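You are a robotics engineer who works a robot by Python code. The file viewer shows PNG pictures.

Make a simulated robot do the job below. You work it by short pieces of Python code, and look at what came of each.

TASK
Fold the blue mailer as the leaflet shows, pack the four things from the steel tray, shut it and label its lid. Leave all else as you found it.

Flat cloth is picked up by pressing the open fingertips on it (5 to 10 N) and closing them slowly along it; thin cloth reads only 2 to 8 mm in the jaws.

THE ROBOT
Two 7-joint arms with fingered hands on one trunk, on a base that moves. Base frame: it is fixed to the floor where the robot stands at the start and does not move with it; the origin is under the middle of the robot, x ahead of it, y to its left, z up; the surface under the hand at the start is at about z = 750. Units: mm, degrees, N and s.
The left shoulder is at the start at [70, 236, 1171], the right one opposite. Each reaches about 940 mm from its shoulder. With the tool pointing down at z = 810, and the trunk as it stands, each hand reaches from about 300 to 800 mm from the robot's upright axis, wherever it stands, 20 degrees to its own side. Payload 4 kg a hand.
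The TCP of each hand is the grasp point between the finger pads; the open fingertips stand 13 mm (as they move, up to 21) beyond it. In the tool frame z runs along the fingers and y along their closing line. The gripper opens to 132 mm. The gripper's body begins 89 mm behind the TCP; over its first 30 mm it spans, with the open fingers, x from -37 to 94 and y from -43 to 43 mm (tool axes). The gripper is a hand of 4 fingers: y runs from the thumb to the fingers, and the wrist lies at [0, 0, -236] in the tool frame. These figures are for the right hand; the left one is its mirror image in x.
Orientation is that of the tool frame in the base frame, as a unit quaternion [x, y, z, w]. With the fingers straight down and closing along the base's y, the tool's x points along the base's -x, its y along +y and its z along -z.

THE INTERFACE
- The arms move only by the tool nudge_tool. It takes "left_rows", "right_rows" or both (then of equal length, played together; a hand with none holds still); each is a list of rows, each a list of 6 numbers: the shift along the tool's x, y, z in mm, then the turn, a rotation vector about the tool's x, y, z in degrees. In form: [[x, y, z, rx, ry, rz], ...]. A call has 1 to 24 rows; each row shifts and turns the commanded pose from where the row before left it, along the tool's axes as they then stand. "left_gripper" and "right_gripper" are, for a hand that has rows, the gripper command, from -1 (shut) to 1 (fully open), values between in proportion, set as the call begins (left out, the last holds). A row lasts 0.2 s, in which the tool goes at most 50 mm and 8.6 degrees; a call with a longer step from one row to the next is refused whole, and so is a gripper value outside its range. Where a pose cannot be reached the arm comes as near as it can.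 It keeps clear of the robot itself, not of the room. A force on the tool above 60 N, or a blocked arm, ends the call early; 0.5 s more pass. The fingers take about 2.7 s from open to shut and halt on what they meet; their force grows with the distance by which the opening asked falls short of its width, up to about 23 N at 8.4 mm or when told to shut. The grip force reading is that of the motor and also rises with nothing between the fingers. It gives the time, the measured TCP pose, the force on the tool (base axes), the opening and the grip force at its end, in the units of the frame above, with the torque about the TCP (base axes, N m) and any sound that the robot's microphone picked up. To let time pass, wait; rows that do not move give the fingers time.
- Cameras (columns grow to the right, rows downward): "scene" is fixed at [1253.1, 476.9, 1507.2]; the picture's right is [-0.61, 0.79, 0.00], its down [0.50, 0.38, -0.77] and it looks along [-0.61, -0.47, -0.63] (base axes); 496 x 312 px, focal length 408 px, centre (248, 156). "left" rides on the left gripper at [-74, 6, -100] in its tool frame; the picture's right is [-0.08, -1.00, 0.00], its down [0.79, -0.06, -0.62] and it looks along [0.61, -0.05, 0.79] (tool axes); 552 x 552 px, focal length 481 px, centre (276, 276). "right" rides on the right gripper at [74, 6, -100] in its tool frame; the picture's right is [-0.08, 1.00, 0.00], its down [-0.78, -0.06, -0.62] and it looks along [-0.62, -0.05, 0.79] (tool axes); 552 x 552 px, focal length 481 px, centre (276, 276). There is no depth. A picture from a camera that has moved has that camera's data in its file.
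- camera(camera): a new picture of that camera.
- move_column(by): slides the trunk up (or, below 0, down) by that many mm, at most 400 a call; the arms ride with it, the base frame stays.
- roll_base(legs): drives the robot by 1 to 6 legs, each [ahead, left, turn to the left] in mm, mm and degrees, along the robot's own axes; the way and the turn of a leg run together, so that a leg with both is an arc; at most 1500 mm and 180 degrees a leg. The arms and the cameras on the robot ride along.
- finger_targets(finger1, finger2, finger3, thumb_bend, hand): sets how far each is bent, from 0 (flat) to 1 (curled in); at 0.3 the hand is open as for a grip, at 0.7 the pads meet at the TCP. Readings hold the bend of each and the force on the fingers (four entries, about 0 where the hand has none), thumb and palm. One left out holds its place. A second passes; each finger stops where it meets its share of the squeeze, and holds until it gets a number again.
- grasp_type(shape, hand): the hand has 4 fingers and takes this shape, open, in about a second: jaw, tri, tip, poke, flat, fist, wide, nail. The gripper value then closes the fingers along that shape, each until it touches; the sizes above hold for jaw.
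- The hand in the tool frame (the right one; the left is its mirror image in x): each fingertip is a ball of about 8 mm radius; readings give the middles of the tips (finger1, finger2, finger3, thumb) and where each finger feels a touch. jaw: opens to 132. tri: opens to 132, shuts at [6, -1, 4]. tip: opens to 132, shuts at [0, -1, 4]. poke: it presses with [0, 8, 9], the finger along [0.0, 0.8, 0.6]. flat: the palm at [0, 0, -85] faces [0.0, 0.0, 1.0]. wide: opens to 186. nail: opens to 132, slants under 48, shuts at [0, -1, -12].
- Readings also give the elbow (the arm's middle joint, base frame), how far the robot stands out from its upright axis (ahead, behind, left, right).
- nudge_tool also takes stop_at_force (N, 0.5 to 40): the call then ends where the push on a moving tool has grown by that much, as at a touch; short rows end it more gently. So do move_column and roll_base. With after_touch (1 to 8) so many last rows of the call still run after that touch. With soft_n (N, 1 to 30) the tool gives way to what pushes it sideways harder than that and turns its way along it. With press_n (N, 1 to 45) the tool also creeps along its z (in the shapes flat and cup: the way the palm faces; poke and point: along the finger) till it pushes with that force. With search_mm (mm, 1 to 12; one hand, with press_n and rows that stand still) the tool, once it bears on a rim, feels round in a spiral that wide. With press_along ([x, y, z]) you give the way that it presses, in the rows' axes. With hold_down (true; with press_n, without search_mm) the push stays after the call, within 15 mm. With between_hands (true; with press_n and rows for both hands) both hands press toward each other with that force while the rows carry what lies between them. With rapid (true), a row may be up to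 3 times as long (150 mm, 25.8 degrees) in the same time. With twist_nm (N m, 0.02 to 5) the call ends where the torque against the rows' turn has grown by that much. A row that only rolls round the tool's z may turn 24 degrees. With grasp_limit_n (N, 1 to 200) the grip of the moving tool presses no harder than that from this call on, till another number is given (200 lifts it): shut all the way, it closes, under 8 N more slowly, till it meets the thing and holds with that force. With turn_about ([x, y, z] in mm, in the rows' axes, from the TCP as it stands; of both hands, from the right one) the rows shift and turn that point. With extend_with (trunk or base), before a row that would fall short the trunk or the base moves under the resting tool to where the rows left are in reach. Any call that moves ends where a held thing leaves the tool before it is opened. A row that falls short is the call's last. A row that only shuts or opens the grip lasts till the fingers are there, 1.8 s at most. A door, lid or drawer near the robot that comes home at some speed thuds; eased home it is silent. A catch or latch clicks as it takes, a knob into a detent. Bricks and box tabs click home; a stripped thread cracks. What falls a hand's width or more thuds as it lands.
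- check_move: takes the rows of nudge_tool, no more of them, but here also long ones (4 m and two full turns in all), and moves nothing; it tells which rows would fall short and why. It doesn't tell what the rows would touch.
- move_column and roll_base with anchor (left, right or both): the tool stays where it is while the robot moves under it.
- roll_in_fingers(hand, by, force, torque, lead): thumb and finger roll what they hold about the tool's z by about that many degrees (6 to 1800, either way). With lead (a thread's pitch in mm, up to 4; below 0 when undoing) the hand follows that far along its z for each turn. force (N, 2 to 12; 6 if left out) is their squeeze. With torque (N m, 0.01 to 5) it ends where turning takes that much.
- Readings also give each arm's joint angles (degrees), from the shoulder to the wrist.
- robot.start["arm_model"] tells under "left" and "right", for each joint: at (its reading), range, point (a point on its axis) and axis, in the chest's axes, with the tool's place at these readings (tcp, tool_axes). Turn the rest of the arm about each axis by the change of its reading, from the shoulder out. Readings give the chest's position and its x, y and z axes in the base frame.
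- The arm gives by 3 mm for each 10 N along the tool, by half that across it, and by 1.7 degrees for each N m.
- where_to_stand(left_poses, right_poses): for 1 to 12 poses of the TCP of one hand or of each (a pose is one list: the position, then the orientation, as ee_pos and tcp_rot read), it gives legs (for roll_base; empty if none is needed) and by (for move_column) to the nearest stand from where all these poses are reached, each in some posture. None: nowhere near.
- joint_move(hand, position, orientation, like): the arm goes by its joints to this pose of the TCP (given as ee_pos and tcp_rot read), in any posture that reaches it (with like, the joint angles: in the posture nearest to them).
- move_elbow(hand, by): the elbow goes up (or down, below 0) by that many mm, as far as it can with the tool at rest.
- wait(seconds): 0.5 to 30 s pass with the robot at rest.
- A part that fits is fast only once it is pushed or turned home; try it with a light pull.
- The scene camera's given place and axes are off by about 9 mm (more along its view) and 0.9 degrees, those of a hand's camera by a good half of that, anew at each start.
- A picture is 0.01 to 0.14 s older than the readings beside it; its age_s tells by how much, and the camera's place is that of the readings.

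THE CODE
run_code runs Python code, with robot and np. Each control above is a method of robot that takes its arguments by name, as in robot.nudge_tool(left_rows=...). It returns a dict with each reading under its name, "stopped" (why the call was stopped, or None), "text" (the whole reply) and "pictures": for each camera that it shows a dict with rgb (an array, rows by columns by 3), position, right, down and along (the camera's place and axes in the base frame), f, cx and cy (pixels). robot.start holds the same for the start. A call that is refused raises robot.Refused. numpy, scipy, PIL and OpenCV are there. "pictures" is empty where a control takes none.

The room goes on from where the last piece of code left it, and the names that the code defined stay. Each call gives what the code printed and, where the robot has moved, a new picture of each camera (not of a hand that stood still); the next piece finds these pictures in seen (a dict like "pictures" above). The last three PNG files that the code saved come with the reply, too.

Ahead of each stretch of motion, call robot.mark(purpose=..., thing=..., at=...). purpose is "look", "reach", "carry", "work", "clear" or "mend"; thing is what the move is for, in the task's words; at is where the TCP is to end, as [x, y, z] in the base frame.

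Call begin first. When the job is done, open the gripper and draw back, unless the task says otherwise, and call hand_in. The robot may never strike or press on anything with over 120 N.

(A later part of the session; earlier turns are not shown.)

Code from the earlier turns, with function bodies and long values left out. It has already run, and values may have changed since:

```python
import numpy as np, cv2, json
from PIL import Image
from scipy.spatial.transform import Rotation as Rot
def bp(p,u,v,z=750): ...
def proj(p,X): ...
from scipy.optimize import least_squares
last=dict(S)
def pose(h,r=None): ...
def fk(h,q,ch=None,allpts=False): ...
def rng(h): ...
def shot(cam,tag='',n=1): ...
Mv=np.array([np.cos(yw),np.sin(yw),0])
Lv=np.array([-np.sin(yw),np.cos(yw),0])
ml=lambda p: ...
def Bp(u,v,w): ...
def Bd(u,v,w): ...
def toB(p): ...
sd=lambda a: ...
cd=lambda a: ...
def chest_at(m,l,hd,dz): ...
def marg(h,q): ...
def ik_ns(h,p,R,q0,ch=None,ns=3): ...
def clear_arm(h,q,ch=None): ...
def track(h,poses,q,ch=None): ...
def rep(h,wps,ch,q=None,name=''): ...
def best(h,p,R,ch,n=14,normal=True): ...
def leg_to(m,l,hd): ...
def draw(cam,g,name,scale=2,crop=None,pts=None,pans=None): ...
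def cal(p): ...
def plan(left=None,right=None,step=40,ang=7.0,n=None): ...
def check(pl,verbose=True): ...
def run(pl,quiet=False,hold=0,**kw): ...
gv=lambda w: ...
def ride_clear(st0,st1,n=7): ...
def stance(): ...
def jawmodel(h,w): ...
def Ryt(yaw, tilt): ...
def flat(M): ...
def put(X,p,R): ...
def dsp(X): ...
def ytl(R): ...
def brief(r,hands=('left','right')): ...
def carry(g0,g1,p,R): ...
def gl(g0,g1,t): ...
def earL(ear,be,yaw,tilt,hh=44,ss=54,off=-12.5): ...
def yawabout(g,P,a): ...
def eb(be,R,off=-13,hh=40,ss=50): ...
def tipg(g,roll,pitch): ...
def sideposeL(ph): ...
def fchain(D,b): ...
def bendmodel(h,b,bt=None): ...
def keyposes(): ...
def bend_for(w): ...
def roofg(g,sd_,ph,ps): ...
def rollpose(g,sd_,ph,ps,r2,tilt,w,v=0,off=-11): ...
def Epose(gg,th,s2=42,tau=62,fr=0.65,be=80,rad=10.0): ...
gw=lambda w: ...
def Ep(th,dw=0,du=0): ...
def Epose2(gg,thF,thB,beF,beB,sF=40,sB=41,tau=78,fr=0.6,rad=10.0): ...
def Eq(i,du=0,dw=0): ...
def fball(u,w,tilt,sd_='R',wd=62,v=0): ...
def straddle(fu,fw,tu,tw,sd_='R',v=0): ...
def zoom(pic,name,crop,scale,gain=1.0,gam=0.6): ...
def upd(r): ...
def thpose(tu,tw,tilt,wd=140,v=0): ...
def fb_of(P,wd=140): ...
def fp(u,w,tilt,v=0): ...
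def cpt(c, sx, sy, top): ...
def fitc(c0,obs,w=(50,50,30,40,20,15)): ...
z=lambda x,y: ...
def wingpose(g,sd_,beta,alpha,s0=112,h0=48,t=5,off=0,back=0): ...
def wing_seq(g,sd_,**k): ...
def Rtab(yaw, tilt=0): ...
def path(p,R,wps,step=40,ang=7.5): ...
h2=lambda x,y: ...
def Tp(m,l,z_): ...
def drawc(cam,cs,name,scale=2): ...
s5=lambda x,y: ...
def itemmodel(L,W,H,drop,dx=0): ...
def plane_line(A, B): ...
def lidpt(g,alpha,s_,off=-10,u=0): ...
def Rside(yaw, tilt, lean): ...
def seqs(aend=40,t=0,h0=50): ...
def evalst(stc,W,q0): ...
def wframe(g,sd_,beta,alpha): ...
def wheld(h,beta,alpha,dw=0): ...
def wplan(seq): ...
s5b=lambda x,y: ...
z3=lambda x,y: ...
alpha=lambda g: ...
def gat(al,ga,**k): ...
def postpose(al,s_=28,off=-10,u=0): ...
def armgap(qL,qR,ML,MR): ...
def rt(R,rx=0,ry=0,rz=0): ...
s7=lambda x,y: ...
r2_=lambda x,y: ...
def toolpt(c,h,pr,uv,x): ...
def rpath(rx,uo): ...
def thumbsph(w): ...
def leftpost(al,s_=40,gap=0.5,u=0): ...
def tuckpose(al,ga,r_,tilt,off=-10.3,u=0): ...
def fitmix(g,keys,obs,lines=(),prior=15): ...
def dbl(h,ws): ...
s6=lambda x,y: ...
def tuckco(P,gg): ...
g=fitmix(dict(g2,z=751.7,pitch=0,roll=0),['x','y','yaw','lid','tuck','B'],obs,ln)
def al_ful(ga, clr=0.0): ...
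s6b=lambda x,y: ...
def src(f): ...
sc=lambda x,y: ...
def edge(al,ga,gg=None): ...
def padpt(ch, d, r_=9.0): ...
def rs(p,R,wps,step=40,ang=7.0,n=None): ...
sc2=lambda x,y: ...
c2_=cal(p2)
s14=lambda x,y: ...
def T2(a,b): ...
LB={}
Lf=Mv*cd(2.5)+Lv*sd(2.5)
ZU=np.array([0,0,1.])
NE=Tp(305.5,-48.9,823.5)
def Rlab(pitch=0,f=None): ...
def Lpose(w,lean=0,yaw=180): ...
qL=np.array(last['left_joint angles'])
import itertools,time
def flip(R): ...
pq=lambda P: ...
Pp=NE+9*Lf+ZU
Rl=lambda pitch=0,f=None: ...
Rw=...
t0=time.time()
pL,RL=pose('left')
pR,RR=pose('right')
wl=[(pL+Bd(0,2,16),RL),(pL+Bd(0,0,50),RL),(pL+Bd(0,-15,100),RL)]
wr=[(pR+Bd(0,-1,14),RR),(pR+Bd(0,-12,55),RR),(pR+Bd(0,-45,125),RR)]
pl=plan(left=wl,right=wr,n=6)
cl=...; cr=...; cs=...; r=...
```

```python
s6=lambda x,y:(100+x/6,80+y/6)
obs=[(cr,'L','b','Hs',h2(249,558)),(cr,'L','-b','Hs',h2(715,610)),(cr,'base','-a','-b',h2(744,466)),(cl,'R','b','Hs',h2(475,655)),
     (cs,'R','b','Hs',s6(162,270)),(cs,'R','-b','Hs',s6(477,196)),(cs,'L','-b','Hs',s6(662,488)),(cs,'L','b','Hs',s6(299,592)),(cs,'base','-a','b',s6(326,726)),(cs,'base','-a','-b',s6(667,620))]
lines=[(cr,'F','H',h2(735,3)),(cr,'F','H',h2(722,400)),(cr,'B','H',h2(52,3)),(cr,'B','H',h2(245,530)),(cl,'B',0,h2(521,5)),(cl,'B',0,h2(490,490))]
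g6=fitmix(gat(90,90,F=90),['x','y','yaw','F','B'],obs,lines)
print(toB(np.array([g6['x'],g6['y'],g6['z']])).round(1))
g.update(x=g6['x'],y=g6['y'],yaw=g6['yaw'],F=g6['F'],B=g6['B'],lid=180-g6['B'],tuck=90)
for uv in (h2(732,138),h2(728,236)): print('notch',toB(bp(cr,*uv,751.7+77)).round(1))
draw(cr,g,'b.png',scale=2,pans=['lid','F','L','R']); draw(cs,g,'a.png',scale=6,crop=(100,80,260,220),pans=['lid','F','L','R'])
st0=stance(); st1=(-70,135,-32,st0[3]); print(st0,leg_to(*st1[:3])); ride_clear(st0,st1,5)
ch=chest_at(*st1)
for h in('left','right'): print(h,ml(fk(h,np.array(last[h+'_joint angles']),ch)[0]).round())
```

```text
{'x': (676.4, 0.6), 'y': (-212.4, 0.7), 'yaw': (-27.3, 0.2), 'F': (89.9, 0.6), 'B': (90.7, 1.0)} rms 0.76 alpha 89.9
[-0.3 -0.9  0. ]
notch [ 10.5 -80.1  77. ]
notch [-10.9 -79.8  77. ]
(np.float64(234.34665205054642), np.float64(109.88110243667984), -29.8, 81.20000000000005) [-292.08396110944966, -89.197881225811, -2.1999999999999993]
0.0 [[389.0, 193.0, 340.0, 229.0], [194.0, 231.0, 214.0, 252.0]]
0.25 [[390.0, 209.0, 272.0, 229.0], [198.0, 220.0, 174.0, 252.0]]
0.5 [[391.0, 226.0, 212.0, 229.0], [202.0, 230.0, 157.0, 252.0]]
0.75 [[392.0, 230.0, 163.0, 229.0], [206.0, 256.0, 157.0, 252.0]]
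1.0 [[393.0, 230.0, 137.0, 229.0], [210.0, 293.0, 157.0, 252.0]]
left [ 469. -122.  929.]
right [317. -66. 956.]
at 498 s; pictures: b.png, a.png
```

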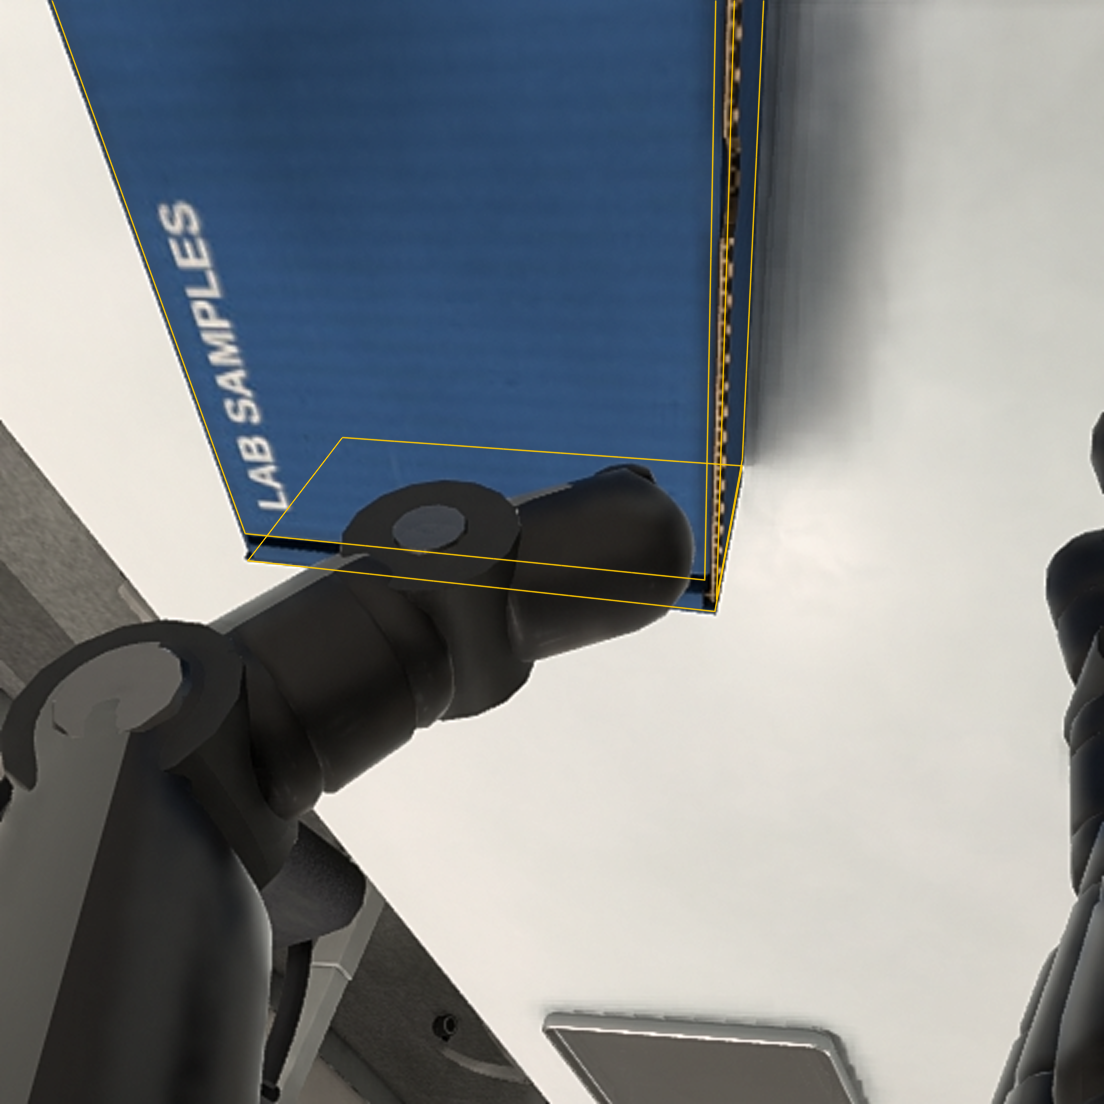

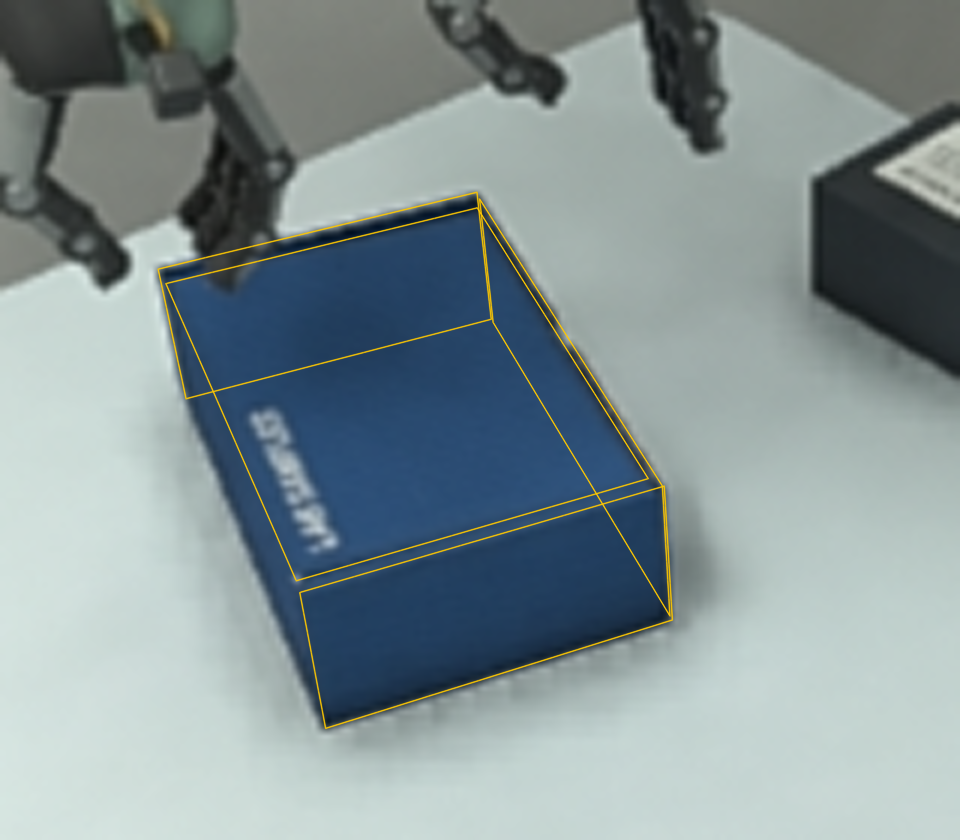

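```python
foot=ml(bp(cs,440,161,0)); print('leg behind',foot.round(),np.hypot(foot[0]+70,foot[1]-135).round())
if np.hypot(foot[0]+70,foot[1]-135)>520:
    robot.mark(purpose='reach',thing='label',at=Pp.round().tolist())
    r=upd(robot.roll_base(legs=[leg_to(*st1[:3])])); brief(r); print(stance())
    ps=shot('scene','lab1',3); pr=shot('right','lab1',2); pl_=shot('left','lab1',2); cs=cal(ps); cr=cal(pr); cl=cal(pl_)
    def dots(c,name,pts,scale=2):
        im=cv2.resize(c['rgb'],None,fx=scale,fy=scale,interpolation=cv2.INTER_CUBIC)
        for X in pts:
            if (X-c['position'])@c['along']>10: cv2.circle(im,tuple((proj(c,X)*scale).astype(int).tolist()),5,(255,0,0),1)
        Image.fromarray(im).save(name)
    dots(cr,'b.png',LB.values()); dots(cl,'c.png',LB.values())
```

```text
leg behind [-908.  164.    0.] 838.0
t=500.8 stopped=None
 L B=[  92.6 -218.9  173.7] F=[0.5 0.1 0.6] w=23.4 ff=[0.0, 0.0, 0.1, 0.0, 0.0, 0.0] q=[103, -5, -119, 63, -68, 25, -17]
 R B=[  88.7 -380.   200.7] F=[ 0.  -0.1 -0.4] w=62.6 ff=[0.0, 0.1, 0.0, 0.0, 0.1, 0.0] q=[112, 15, -111, 125, -70, -6, 15]
(np.float64(-74.72655200631121), np.float64(138.63600695796194), -32.0, 81.79999999999995)
at 501 s; pictures: scene, right, left, b.png, c.png
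```

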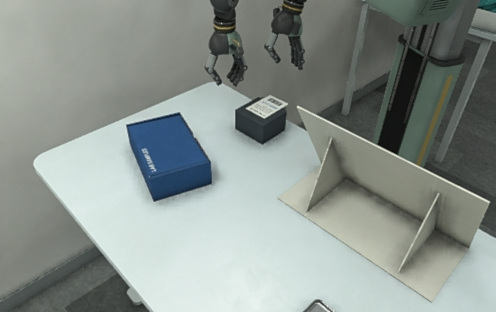

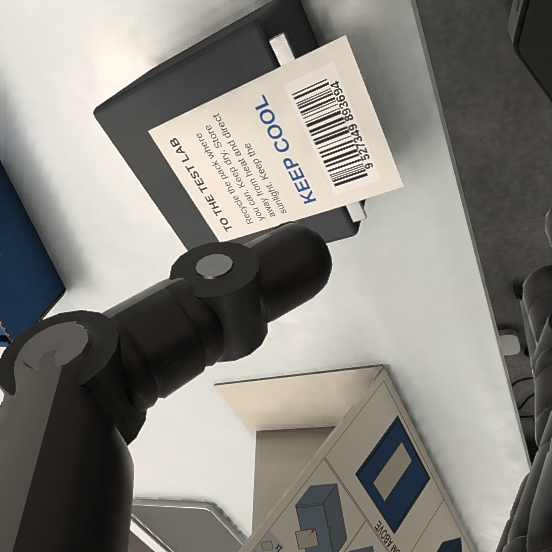

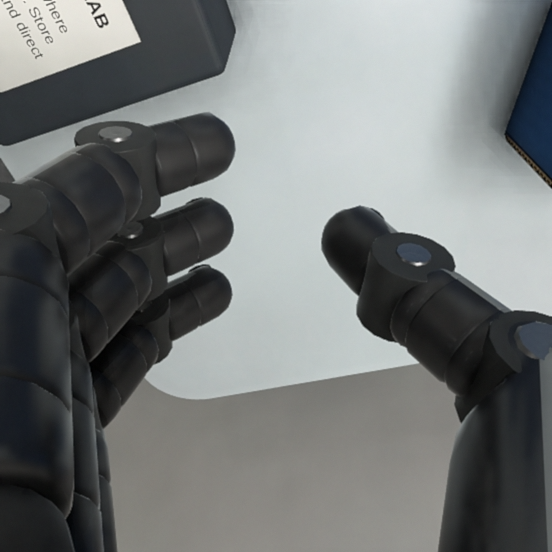

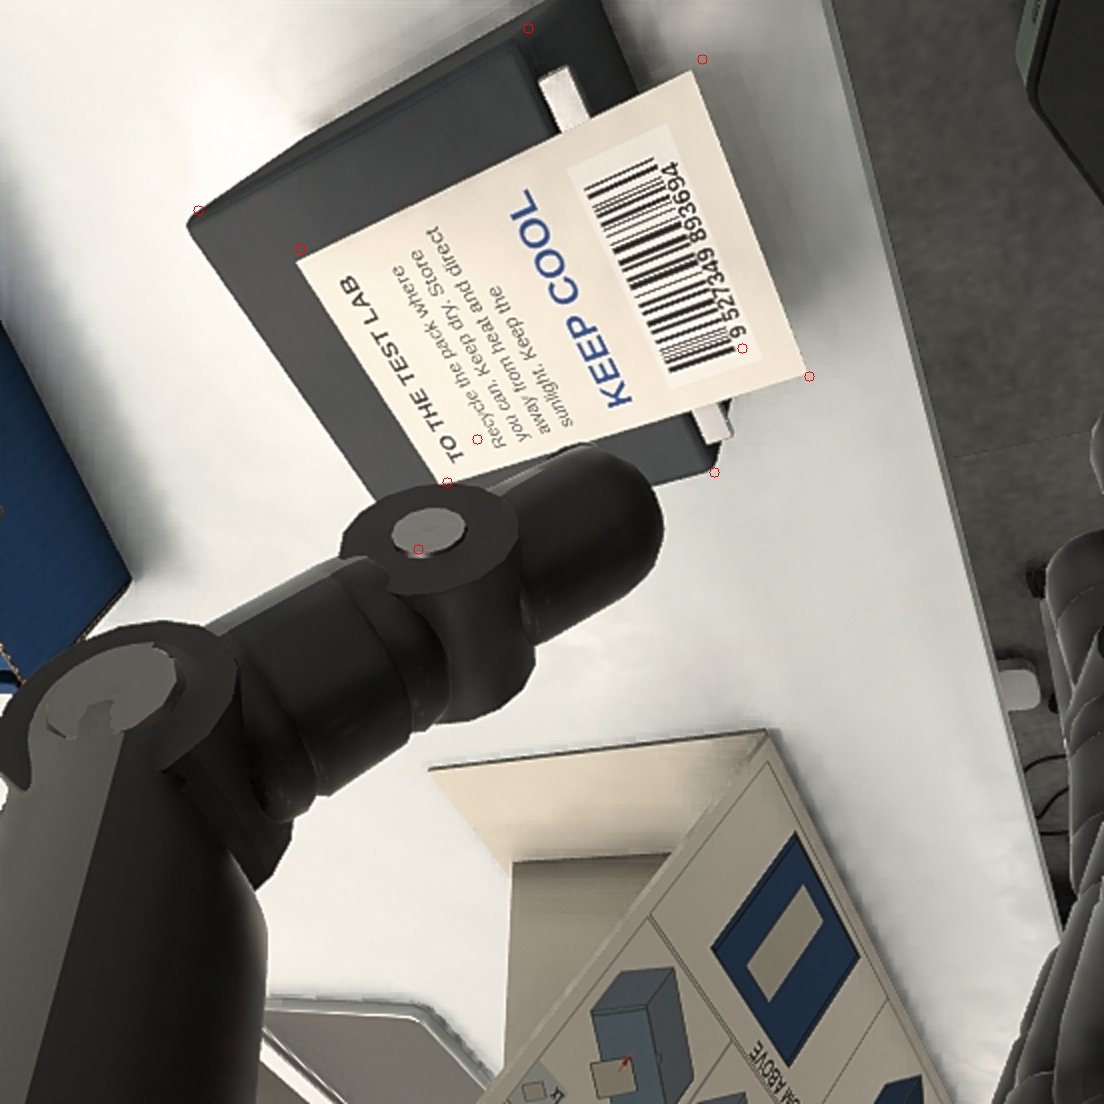

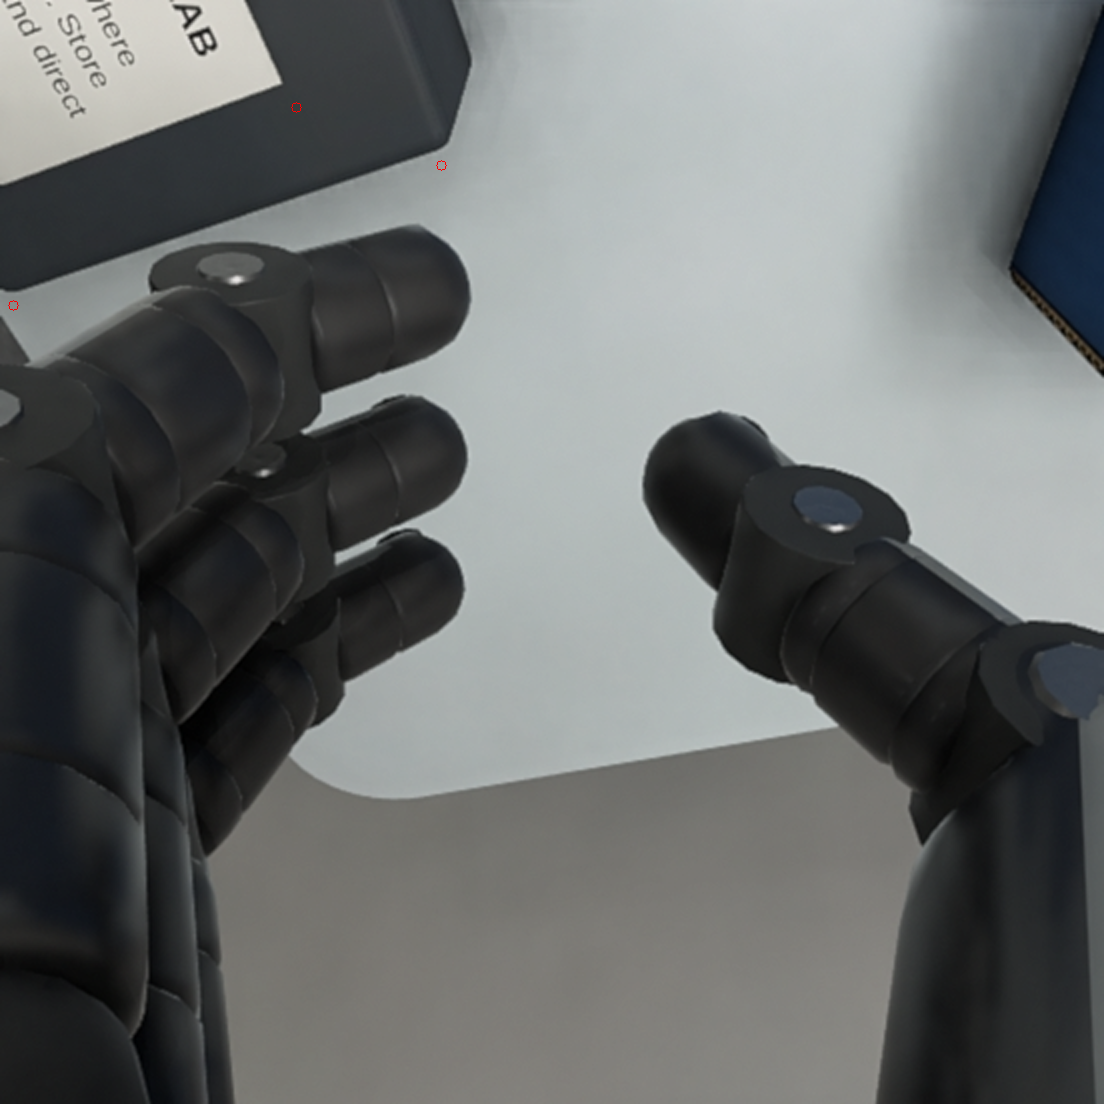

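```python
def labc(x):
    m,l,zz,yaw,L_,W_=x; f=Mv*cd(yaw)+Lv*sd(yaw); s=np.cross(ZU,f); c=Tp(m,l,zz)
    return {'NL':c+s*W_/2,'NR':c-s*W_/2,'FL':c+f*L_+s*W_/2,'FR':c+f*L_-s*W_/2}
ob=[(cr,'FR',h2(296,261),1.5),(cr,'NR',h2(691,70),1.5),(cr,'NL',h2(808,376),1.5),(cl,'FR',h2(282,82),2.5),(c2_,'FL',h2(1030,243),2),(c2_,'NL',h2(837,615),2)]+[(cs,k,s14(*v),0.8) for k,v in (('FL',(552,474)),('FR',(286,330)),('NR',(635,134)),('NL',(887,266)))]
o=least_squares(lambda x:np.concatenate([(proj(c,labc(x)[k])-uv)/s for c,k,uv,s in ob]),[305.5,-48,823,2.5,112,76]); print(o.x.round(1),o.fun.round(1))
xl=o.x
for uv in (h2(540,80),h2(567,66),h2(733,435),h2(705,445)): print('plate',ml(bp(cr,*uv,xl[2]-1)).round(1))
Lf=Mv*cd(xl[3])+Lv*sd(xl[3]); NE=Tp(*xl[:3]); LL,LW=xl[4:]
Pp=NE+9*Lf+ZU
qR=np.array(last['right_joint angles']); P_pre=(Pp-45*Lf,Rl())
qpre,e=ik_ns('right',*P_pre,np.array([0,35,-73,112,50,0,14.]),None,15); print(qpre.round(),e)
MR34=jawmodel('right',34)
for s in np.linspace(0,1,11):
    q=qR*(1-s)+qpre*s; p,R=fk('right',q); X=put(flat(MR34)[0],p,R)
    print(round(s,1),ml(p).round(),'z',ml(R[:,2]).round(2),'y',ml(R[:,1]).round(2),clear_arm('right',q).round(),'hand-disp',dsp(X).min().round(),'gap',armgap(np.array(last['left_joint angles']),q,jawmodel('left',24),MR34).round())
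```

```text
[307.  -48.3 824.2   2.8 113.1  76.8] [ 1.4  0.9 -0.1  0.6  0.6  0.1  2.3  1.8 -0.1  0.3  0.5  0.   0.2 -0.4  0.5  0.1 -0.5  0.6  0.2 -0.1]
plate [340.7 -97.3 823.2]
plate [333.8 -97.6 823.2]
plate [329.1   1.7 823.2]
plate [337.4   2.6 823.2]
[ -7.  36. -73. 108.  52.   9.  17.] 0.05135920773504086
0.0 [311. -65. 955.] z [ 0.2 -0.1 -1. ] y [-0.9  0.3 -0.3] [210. 296. 157. 252.] hand-disp 85.0 gap 70.0
0.1 [279.  35. 916.] z [ 0.1  0.2 -1. ] y [-0.9  0.4 -0. ] [193. 247. 121. 213.] hand-disp 56.0 gap 92.0
0.2 [255. 125. 914.] z [ 0.   0.6 -0.8] y [-0.9  0.4  0.3] [182. 218. 124. 194.] hand-disp 104.0 gap 111.0
0.3 [248. 192. 935.] z [ 0.   0.8 -0.6] y [-0.8  0.4  0.5] [176. 204. 137. 182.] hand-disp 145.0 gap 133.0
0.4 [260. 230. 965.] z [ 0.1  0.9 -0.4] y [-0.7  0.3  0.7] [176. 196. 156. 183.] hand-disp 157.0 gap 158.0
0.5 [287. 236. 989.] z [ 0.2  1.  -0.1] y [-0.5  0.2  0.8] [179. 185. 138. 184.] hand-disp 133.0 gap 169.0
0.6 [319. 212. 993.] z [0.4 0.9 0.1] y [-0.4  0.1  0.9] [187. 173. 111. 179.] hand-disp 107.0 gap 175.0
0.7 [344. 164. 974.] z [0.7 0.8 0.1] y [-0.3  0.1  0.9] [197. 171.  83. 144.] hand-disp 83.0 gap 170.0
0.8 [349.  98. 934.] z [0.8 0.5 0.2] y [-0.2  0.   1. ] [210. 189.  45. 102.] hand-disp 45.0 gap 160.0
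0.9 [326.  25. 880.] z [0.9 0.3 0.1] y [-0.1 -0.   1. ] [222. 229.  25.  62.] hand-disp -1.0 gap 127.0
1.0 [271. -50. 825.] z [ 1.   0.1 -0. ] y [ 0. -0.  1.] [235. 271.  79.  30.] hand-disp 14.0 gap 167.0
at 501 s; pictures: none, as the robot has not moved
```

```python
ss=np.linspace(0,1,11)
Rs=[fk('right',qR*(1-s)+qpre*s)[1] for s in ss]; Rs[-1]=P_pre[1]
def swing(k,dm=0):
    pos=[(311,-65,955),(283,-5,932),(260,45,922),(245,85,920),(238,105,918),(238,108,912),(242,92,898),(248,62,878),(254,25,856),(261,-15,837),tuple(ml(P_pre[0]))]
    return [(Tp(m+dm*np.sin(np.pi*i/10),l+k*np.sin(np.pi*i/10),zz),R) for i,((m,l,zz),R) in enumerate(zip(pos,Rs))][1:]
for k in (0,40):
    wps=swing(k); pl=plan(right=wps,step=45,ang=8.2); Qs,E,C=track('right',pl['right'],qR)
    print(k,len(E),E.max().round(1),round(min(marg('right',q) for q in Qs)),C.min(0).round(),Qs[-1].round(),min(dsp(put(flat(MR34)[0],p,R)).min() for p,R in pl['right']).round())
    print(Qs[::3].round().astype(int).tolist())
    check(pl)
```

```text
0 23 0.0 19 [ 99. 248.  66.  19.] [ -0.  37. -82. 107.  59.   7.  19.] 14.0
[[110, 18, -111, 125, -64, -4, 13], [99, 28, -109, 124, -49, 2, 10], [85, 36, -107, 123, -34, 8, 7], [68, 42, -105, 120, -17, 14, 6], [50, 46, -103, 116, 1, 21, 8], [32, 47, -99, 111, 21, 26, 14], [15, 44, -93, 107, 41, 24, 21], [3, 40, -85, 107, 55, 12, 22]]
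n 23 | every row is in reach
   right err 0.0 q [ -0.  37. -82. 107.  59.   7.  19.] clear wall/stand/disp/table [ 99. 248.  66.  19.]
40 23 0.0 20 [118. 225.  71.  19.] [ -1.  37. -81. 107.  58.   7.  19.] 14.0
[[110, 18, -111, 124, -64, -4, 14], [99, 25, -108, 124, -49, 1, 12], [84, 31, -106, 122, -34, 5, 10], [67, 37, -105, 120, -17, 9, 7], [49, 41, -103, 116, 2, 16, 7], [31, 43, -100, 111, 21, 22, 11], [14, 42, -93, 107, 40, 22, 19], [2, 39, -85, 107, 54, 12, 21]]
n 23 | every row is in reach
   right err 0.0 q [ -1.  37. -81. 107.  58.   7.  19.] clear wall/stand/disp/table [118. 225.  71.  19.]
at 501 s; pictures: scene
```

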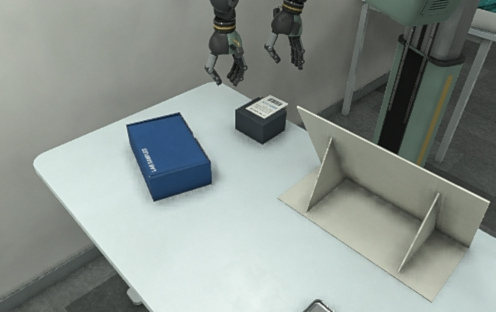

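```python
pl=plan(right=swing(25),step=45,ang=8.2)
robot.mark(purpose='reach',thing='label',at=Pp.round().tolist())
r=run(pl,right_gripper=gv(32)); print(ml(pose('right')[0]).round(1),ml(P_pre[0]).round(1),ml(np.array(r['right_elbow'])).round(),r['right_fingertips'])
ps=shot('scene','lab2',3); pr=shot('right','lab2',2); cs=cal(ps); cr=cal(pr)
dots(cr,'b.png',labc(xl).values()); zoom(ps,'a.png',(220,60,360,160),7,1.0,0.8)
```

```text
t=506.5 stopped=None
 R B=[  81.5 -425.4   73.4] F=[ 0.3 -0.2  0.1] w=32.5 ff=[0.0, 0.0, 0.0, 0.0, 0.0, 0.1] q=[0, 37, -84, 106, 60, 7, 20]
  | right joints allow a turn about the tool's z of: [160.0, -200.0]
[272.1 -46.6 825.1] [271.1 -50.1 825.2] [-171. -275.  963.] [[22.7, 25.0, 5.6], [-0.5, 24.2, 5.4], [-22.9, 24.7, 4.7], [-0.3, -24.7, 2.8]]
at 507 s; pictures: scene, right, b.png, a.png
```

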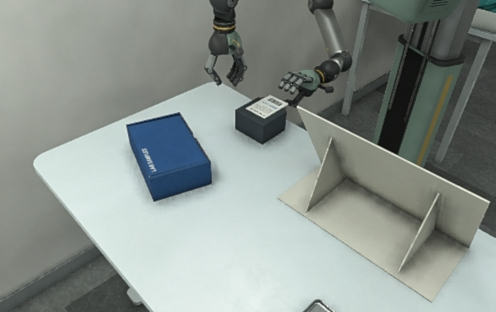

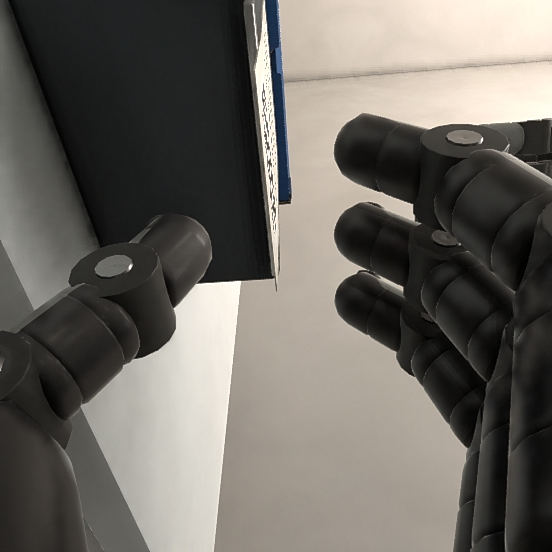

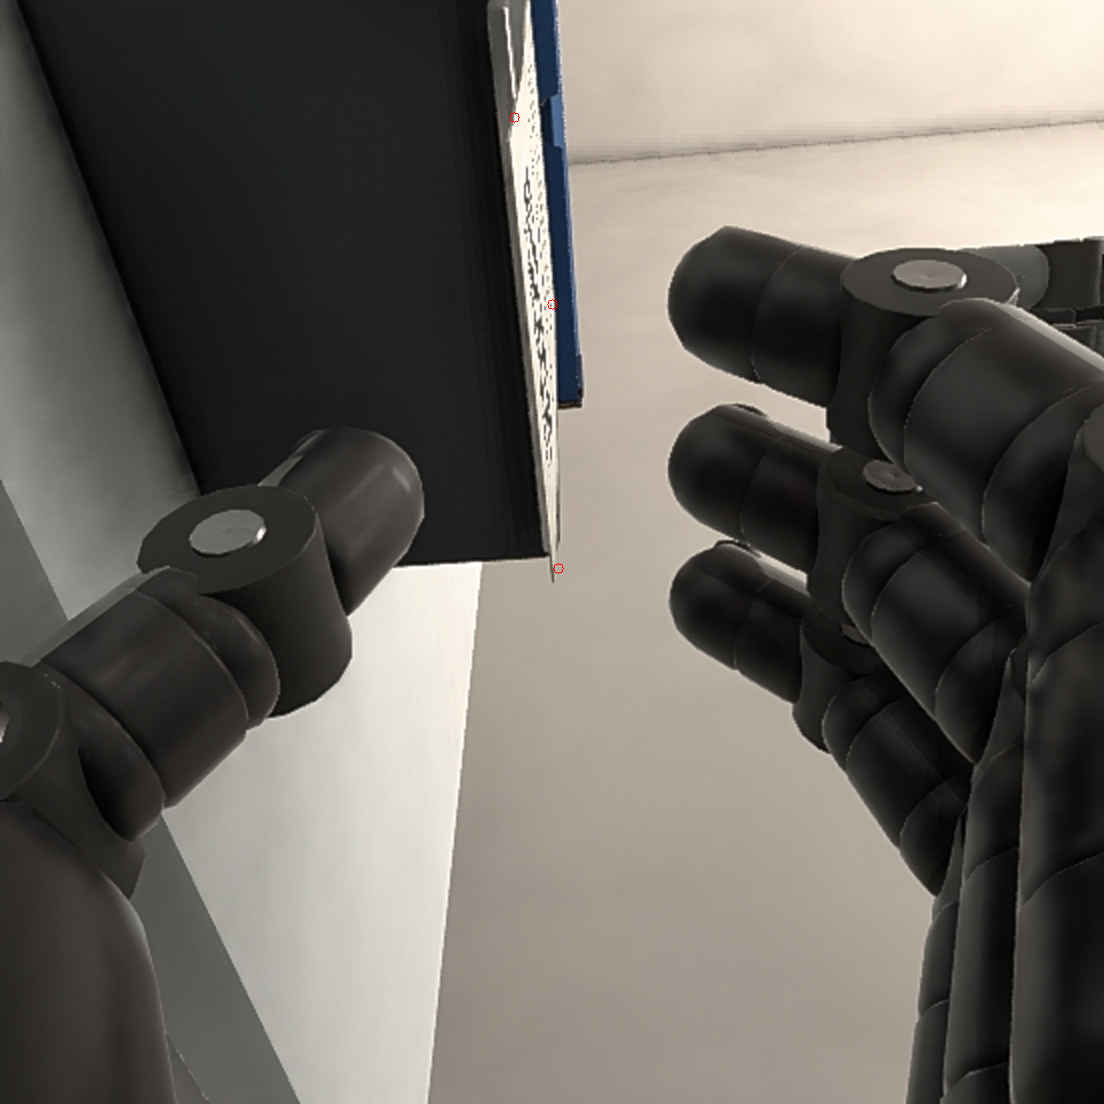

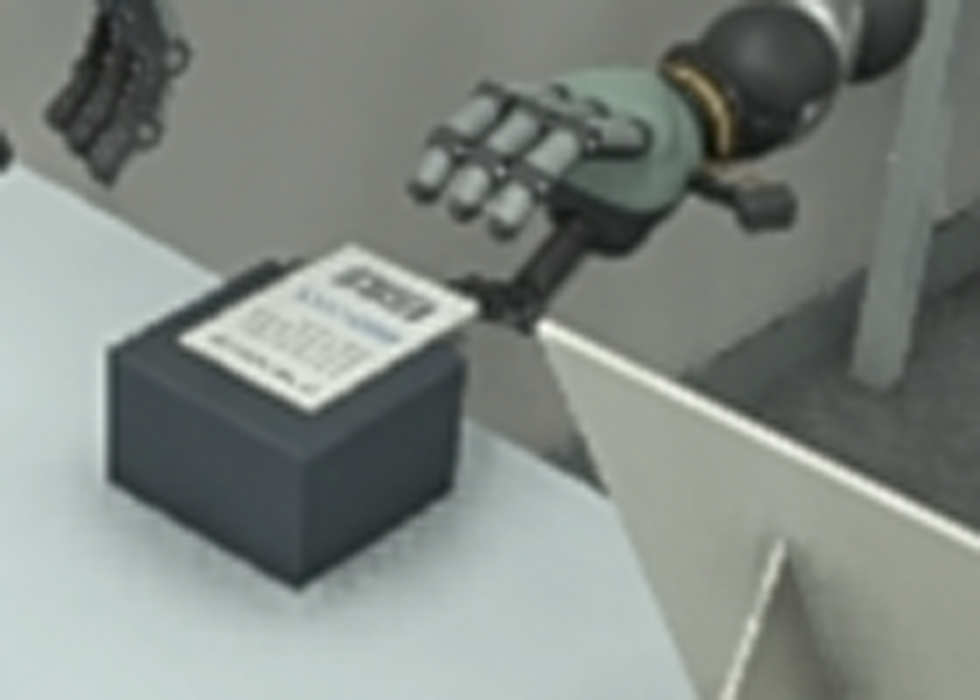

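```python
ob2=ob+[(cr,'NL',h2(511,135),1.0),(cr,'NR',h2(553,581),1.0)]
o=least_squares(lambda x:np.concatenate([(proj(c,labc(x)[k])-uv)/s for c,k,uv,s in ob2]),xl); print(o.x.round(1),o.fun.round(1)); xl=o.x
Lf=Mv*cd(xl[3])+Lv*sd(xl[3]); NE=Tp(*xl[:3]); LL,LW=xl[4:]
Pp=NE+9*Lf+0.3*ZU; print(ml(Pp).round(1))
pl=plan(right=[(Pp,Rl())],n=4)
r=run(pl,right_gripper=gv(18)); print(ml(pose('right')[0]).round(1),r['right_fingertips'])
p,R=pose('right'); print('err',(R.T@(Pp-p)).round(1),np.degrees(Rot.from_matrix(R.T@Rl()).as_rotvec()).round(1))
```

```text
[306.1 -49.7 823.5   3.2 114.   76.4] [ 1.4  0.2  0.4 -2.1  1.7 -2.7  2.8  1.9  0.1  0.6  1.2  0.6  0.1 -0.4  0.4  0.3 -0.7  0.5  0.  -0.3 -0.3 -0.9  1.2 -2.5]
[315.1 -49.2 823.8]
t=507.9 stopped=None
 R B=[  72.  -383.1   74.1] F=[-0.7 -0.5  0.9] w=15.9 ff=[0.0, 0.0, 0.1, 0.0, 0.1, 0.1] q=[4, 34, -81, 103, 56, 4, 22]
  | right joints allow a turn about the tool's z of: [180.0, -200.0]
[315.2 -50.8 825.8] [[23.4, 16.2, 4.7], [-0.5, 16.4, 4.7], [-22.9, 15.8, 5.3], [0.2, -17.0, 2.8]]
err [ 1.5 -2.  -0. ] [0.  0.1 0. ]
at 508 s; pictures: scene, right
```

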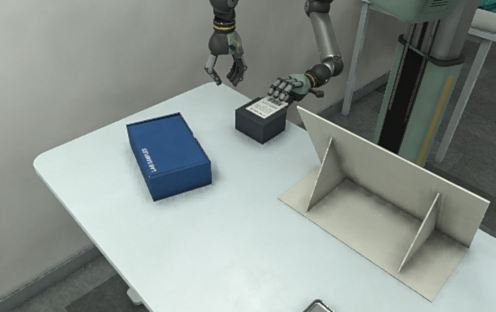

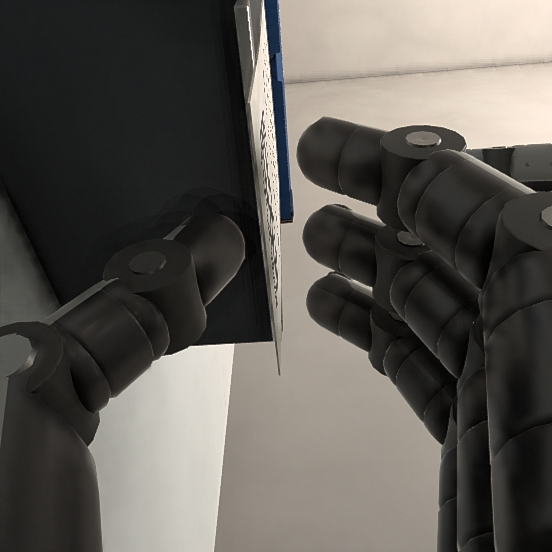

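```python
robot.mark(purpose='reach',thing='label',at=Pp.round().tolist())
r=upd(robot.nudge_tool(right_rows=[[1.2,-1.8,0,0,0,0]]+[[0.]*6]*5,right_gripper=-1,grasp_limit_n=9)); brief(r,('right',))
print(ml(pose('right')[0]).round(1),r['right_fingertips'],last['right_touch'],r['right_grasp_force'])
ps=shot('scene','lab3',3); cs=cal(ps); zoom(ps,'a.png',(220,60,360,160),7,1.0,0.8)
```

```text
t=509.4 stopped=None
 R B=[  70.9 -382.4   72.1] F=[0.1 0.5 3.3] w=0.1 ff=[2.3, 2.7, 2.9, 0.0, 1.6, 0.1] q=[4, 34, -81, 102, 56, 4, 22]
  | left_mean force: [-0.29, 0.11, -0.03]
  | right_mean force: [0.15, 0.17, 1.86]
  | right joints allow a turn about the tool's z of: [180.0, -200.0]
[316.1 -49.9 823.8] [[23.3, 8.8, 5.3], [0.6, 6.8, 5.3], [-22.8, 7.0, 5.5], [-0.6, -8.4, 3.0]] [[22.1, 0.7, 4.7], [0.1, 1.2, 5.2], [-22.8, 0.7, 4.6], [0.5, 0.5, 2.8]] 8.9
at 509 s; pictures: scene, right, a.png
```

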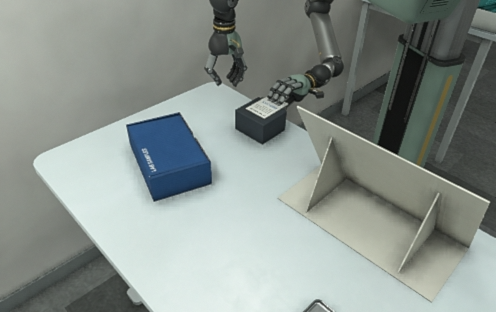

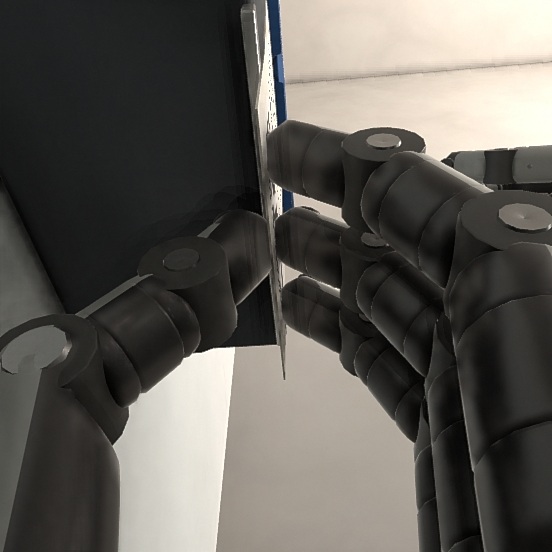

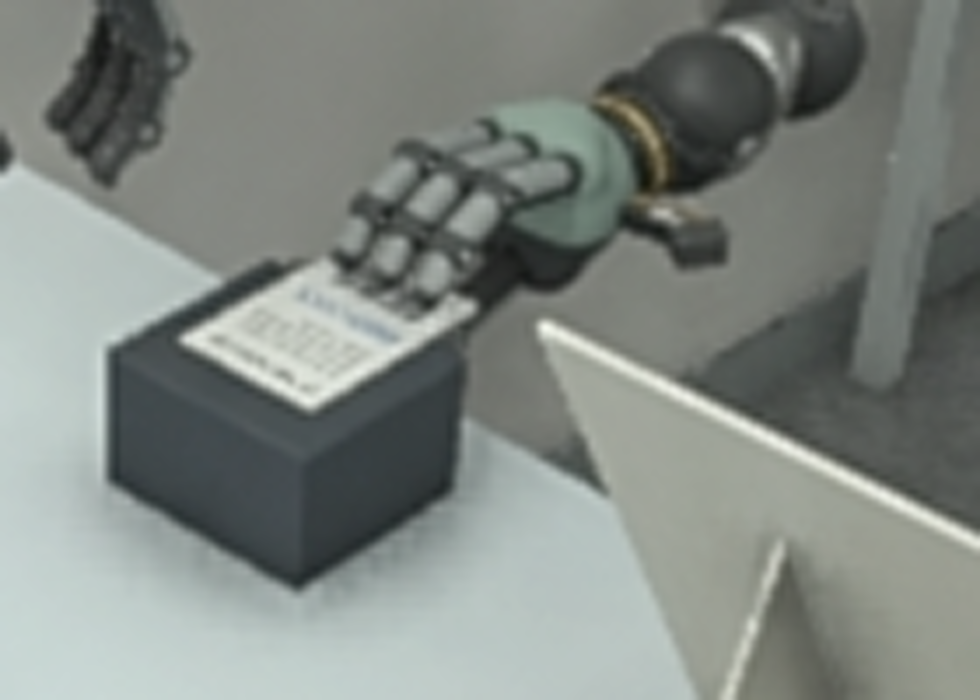

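```python
p,R=pose('right')
robot.mark(purpose='carry',thing='label',at=Bp(18.5,-47.5,110).round().tolist())
wps=[(p-3*Lf+5*ZU,R),(p-8*Lf+16*ZU,R),(p-12*Lf+34*ZU,R)]
pl=plan(right=wps,step=6)
r=run(pl,stop_at_force=8)
print(ml(pose('right')[0]).round(1),r['right_fingertips'],last['right_touch'],r['right_grasp_force'])
ps=shot('scene','lab4',3); cs=cal(ps); zoom(ps,'a.png',(220,60,360,160),7,1.0,0.8)
pl_=shot('left','lab4',1); Image.fromarray(pl_['rgb']).save('c.png')
```

```text
t=511.6 stopped=None
 R B=[  76.2 -392.7  104.3] F=[-0.6 -0.8 -0.5] w=0.1 ff=[0.2, 4.6, 0.0, 0.0, 5.5, 0.1] q=[4, 37, -82, 110, 57, 2, 18]
  | right joints allow a turn about the tool's z of: [160.0, -190.0]
[304.8 -51.7 856. ] [[23.0, 1.9, 3.6], [0.6, 6.8, 5.3], [-23.3, 1.7, 3.4], [-0.3, -5.4, 1.5]] [None, [-0.1, 1.8, 4.1], None, [-0.5, 0.9, 2.9]] 8.6
at 512 s; pictures: scene, right, a.png, c.png
```

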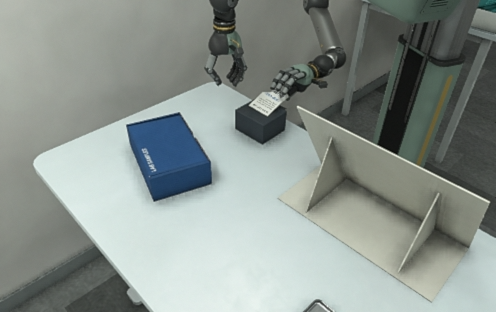

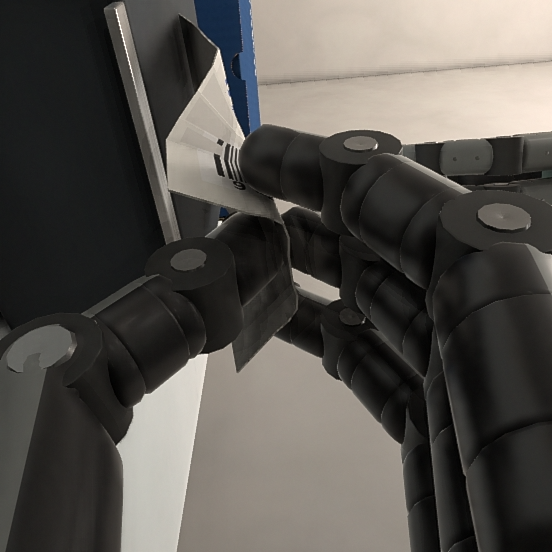

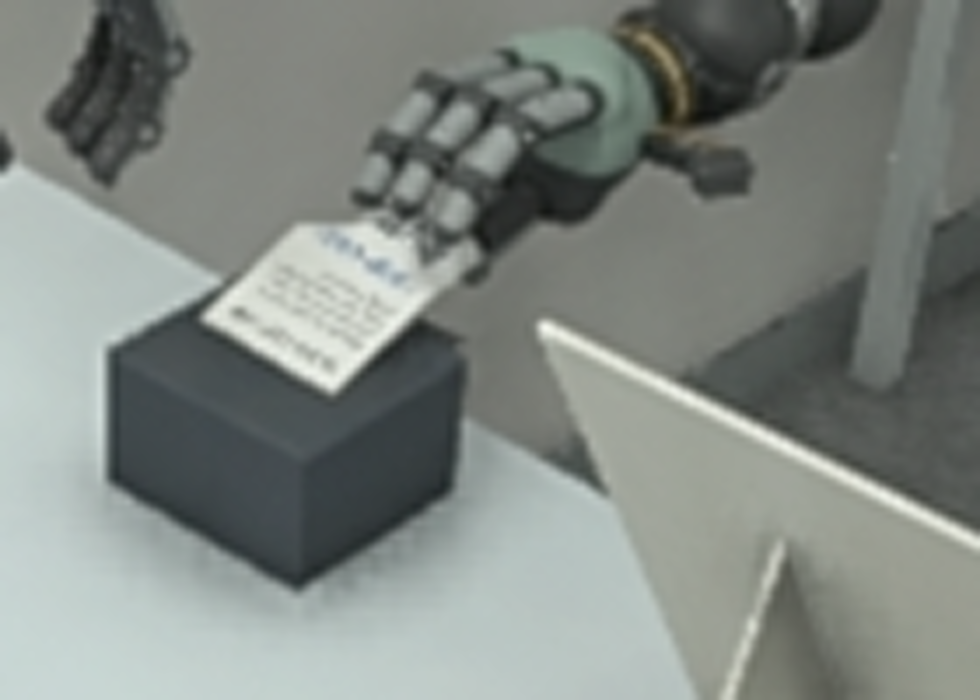

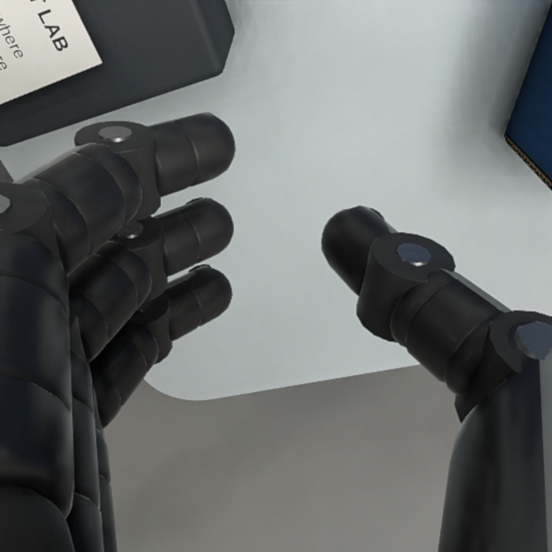

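```python
p,R=pose('right')
pl=plan(right=[(p+4*Lf+25*ZU,R),(p+20*Lf+62*ZU,rt(R,0,0,0))],step=18)
r=run(pl)
print(ml(pose('right')[0]).round(1),r['right_fingertips'],last['right_touch'])
ps=shot('scene','lab5',4); pr=shot('right','lab5',2); pl_=shot('left','lab5',1); cs=cal(ps); cr=cal(pr); cl=cal(pl_)
zoom(ps,'a.png',(220,40,360,150),7,1.0,0.8); zoom(pr,'b.png',(0,0,552,552),2,1.2,0.7); Image.fromarray(pl_['rgb']).save('c.png')
qR=np.array(last['right_joint angles']); qL=np.array(last['left_joint angles'])
for st in ((60,135,-32),(110,130,-32),(160,125,-32)):
    ch=chest_at(*st,82); print(st)
    rep('right',[(Bp(18.5,-47.5,150),Ryt(0,80)),(Bp(18.5,-47.5,112),Ryt(0,75)),(Bp(18.5,-120,130),Ryt(0,75))],ch,qR,'place')
    rep('left',[Lpose(150),Lpose(90),(Bp(18.5,-30,90),Ryt(180,0))],ch,qL,'press')
```

```text
t=512.8 stopped=None
 R B=[  69.6 -375.4  166.2] F=[-0.1  0.2 -0.5] w=0.1 ff=[0.2, 4.6, 0.1, 0.0, 5.5, 0.0] q=[6, 38, -80, 121, 55, -6, 12]
  | right joints allow a turn about the tool's z of: [170.0, -190.0]
[323.2 -50.9 917.9] [[22.9, 2.6, 3.1], [0.4, 9.3, 4.9], [-23.3, 1.7, 3.4], [-0.3, -5.4, 1.5]] [None, [0.1, 2.0, 3.5], None, [-0.1, 0.8, 4.2]]
(60, 135, -32)
    place r n 8 err 0.0 0.0 marg 23 23 q [ 11.  12. -66. 104.  61. -32.   2.] clear [219. 154.  25.  96.] elb [  87. -181.  918.]
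    press l n 8 err 44.0 0.0 marg 0 9 q [  93.  -12. -138.   41.  -56.   37.  -22.] clear [386. 168. 198. 142.] elb [ 486.  111. 1248.]
(110, 130, -32)
    place r n 7 err 0.0 0.0 marg 20 20 q [  4.  15. -66. 111.  64. -28.  -4.] clear [218. 154.  25.  94.] elb [  92. -181.  912.]
    press l n 7 err 15.0 0.0 marg 0 17 q [  91.   -4. -118.   55.  -67.   17.  -23.] clear [381. 157. 198. 142.] elb [ 560.  140. 1248.]
(160, 125, -32)
    place r n 6 err 0.0 0.0 marg 18 18 q [ -4.  17. -67. 117.  66. -23.  -8.] clear [218. 154.  26.  97.] elb [  94. -182.  913.]
    press l n 6 err 0.0 0.0 marg 9 19 q [  94.   -1. -118.   70.  -65.   13.  -12.] clear [378. 165. 198. 142.] elb [ 619.  150. 1264.]
at 513 s; pictures: scene, right, a.png, b.png, c.png
```

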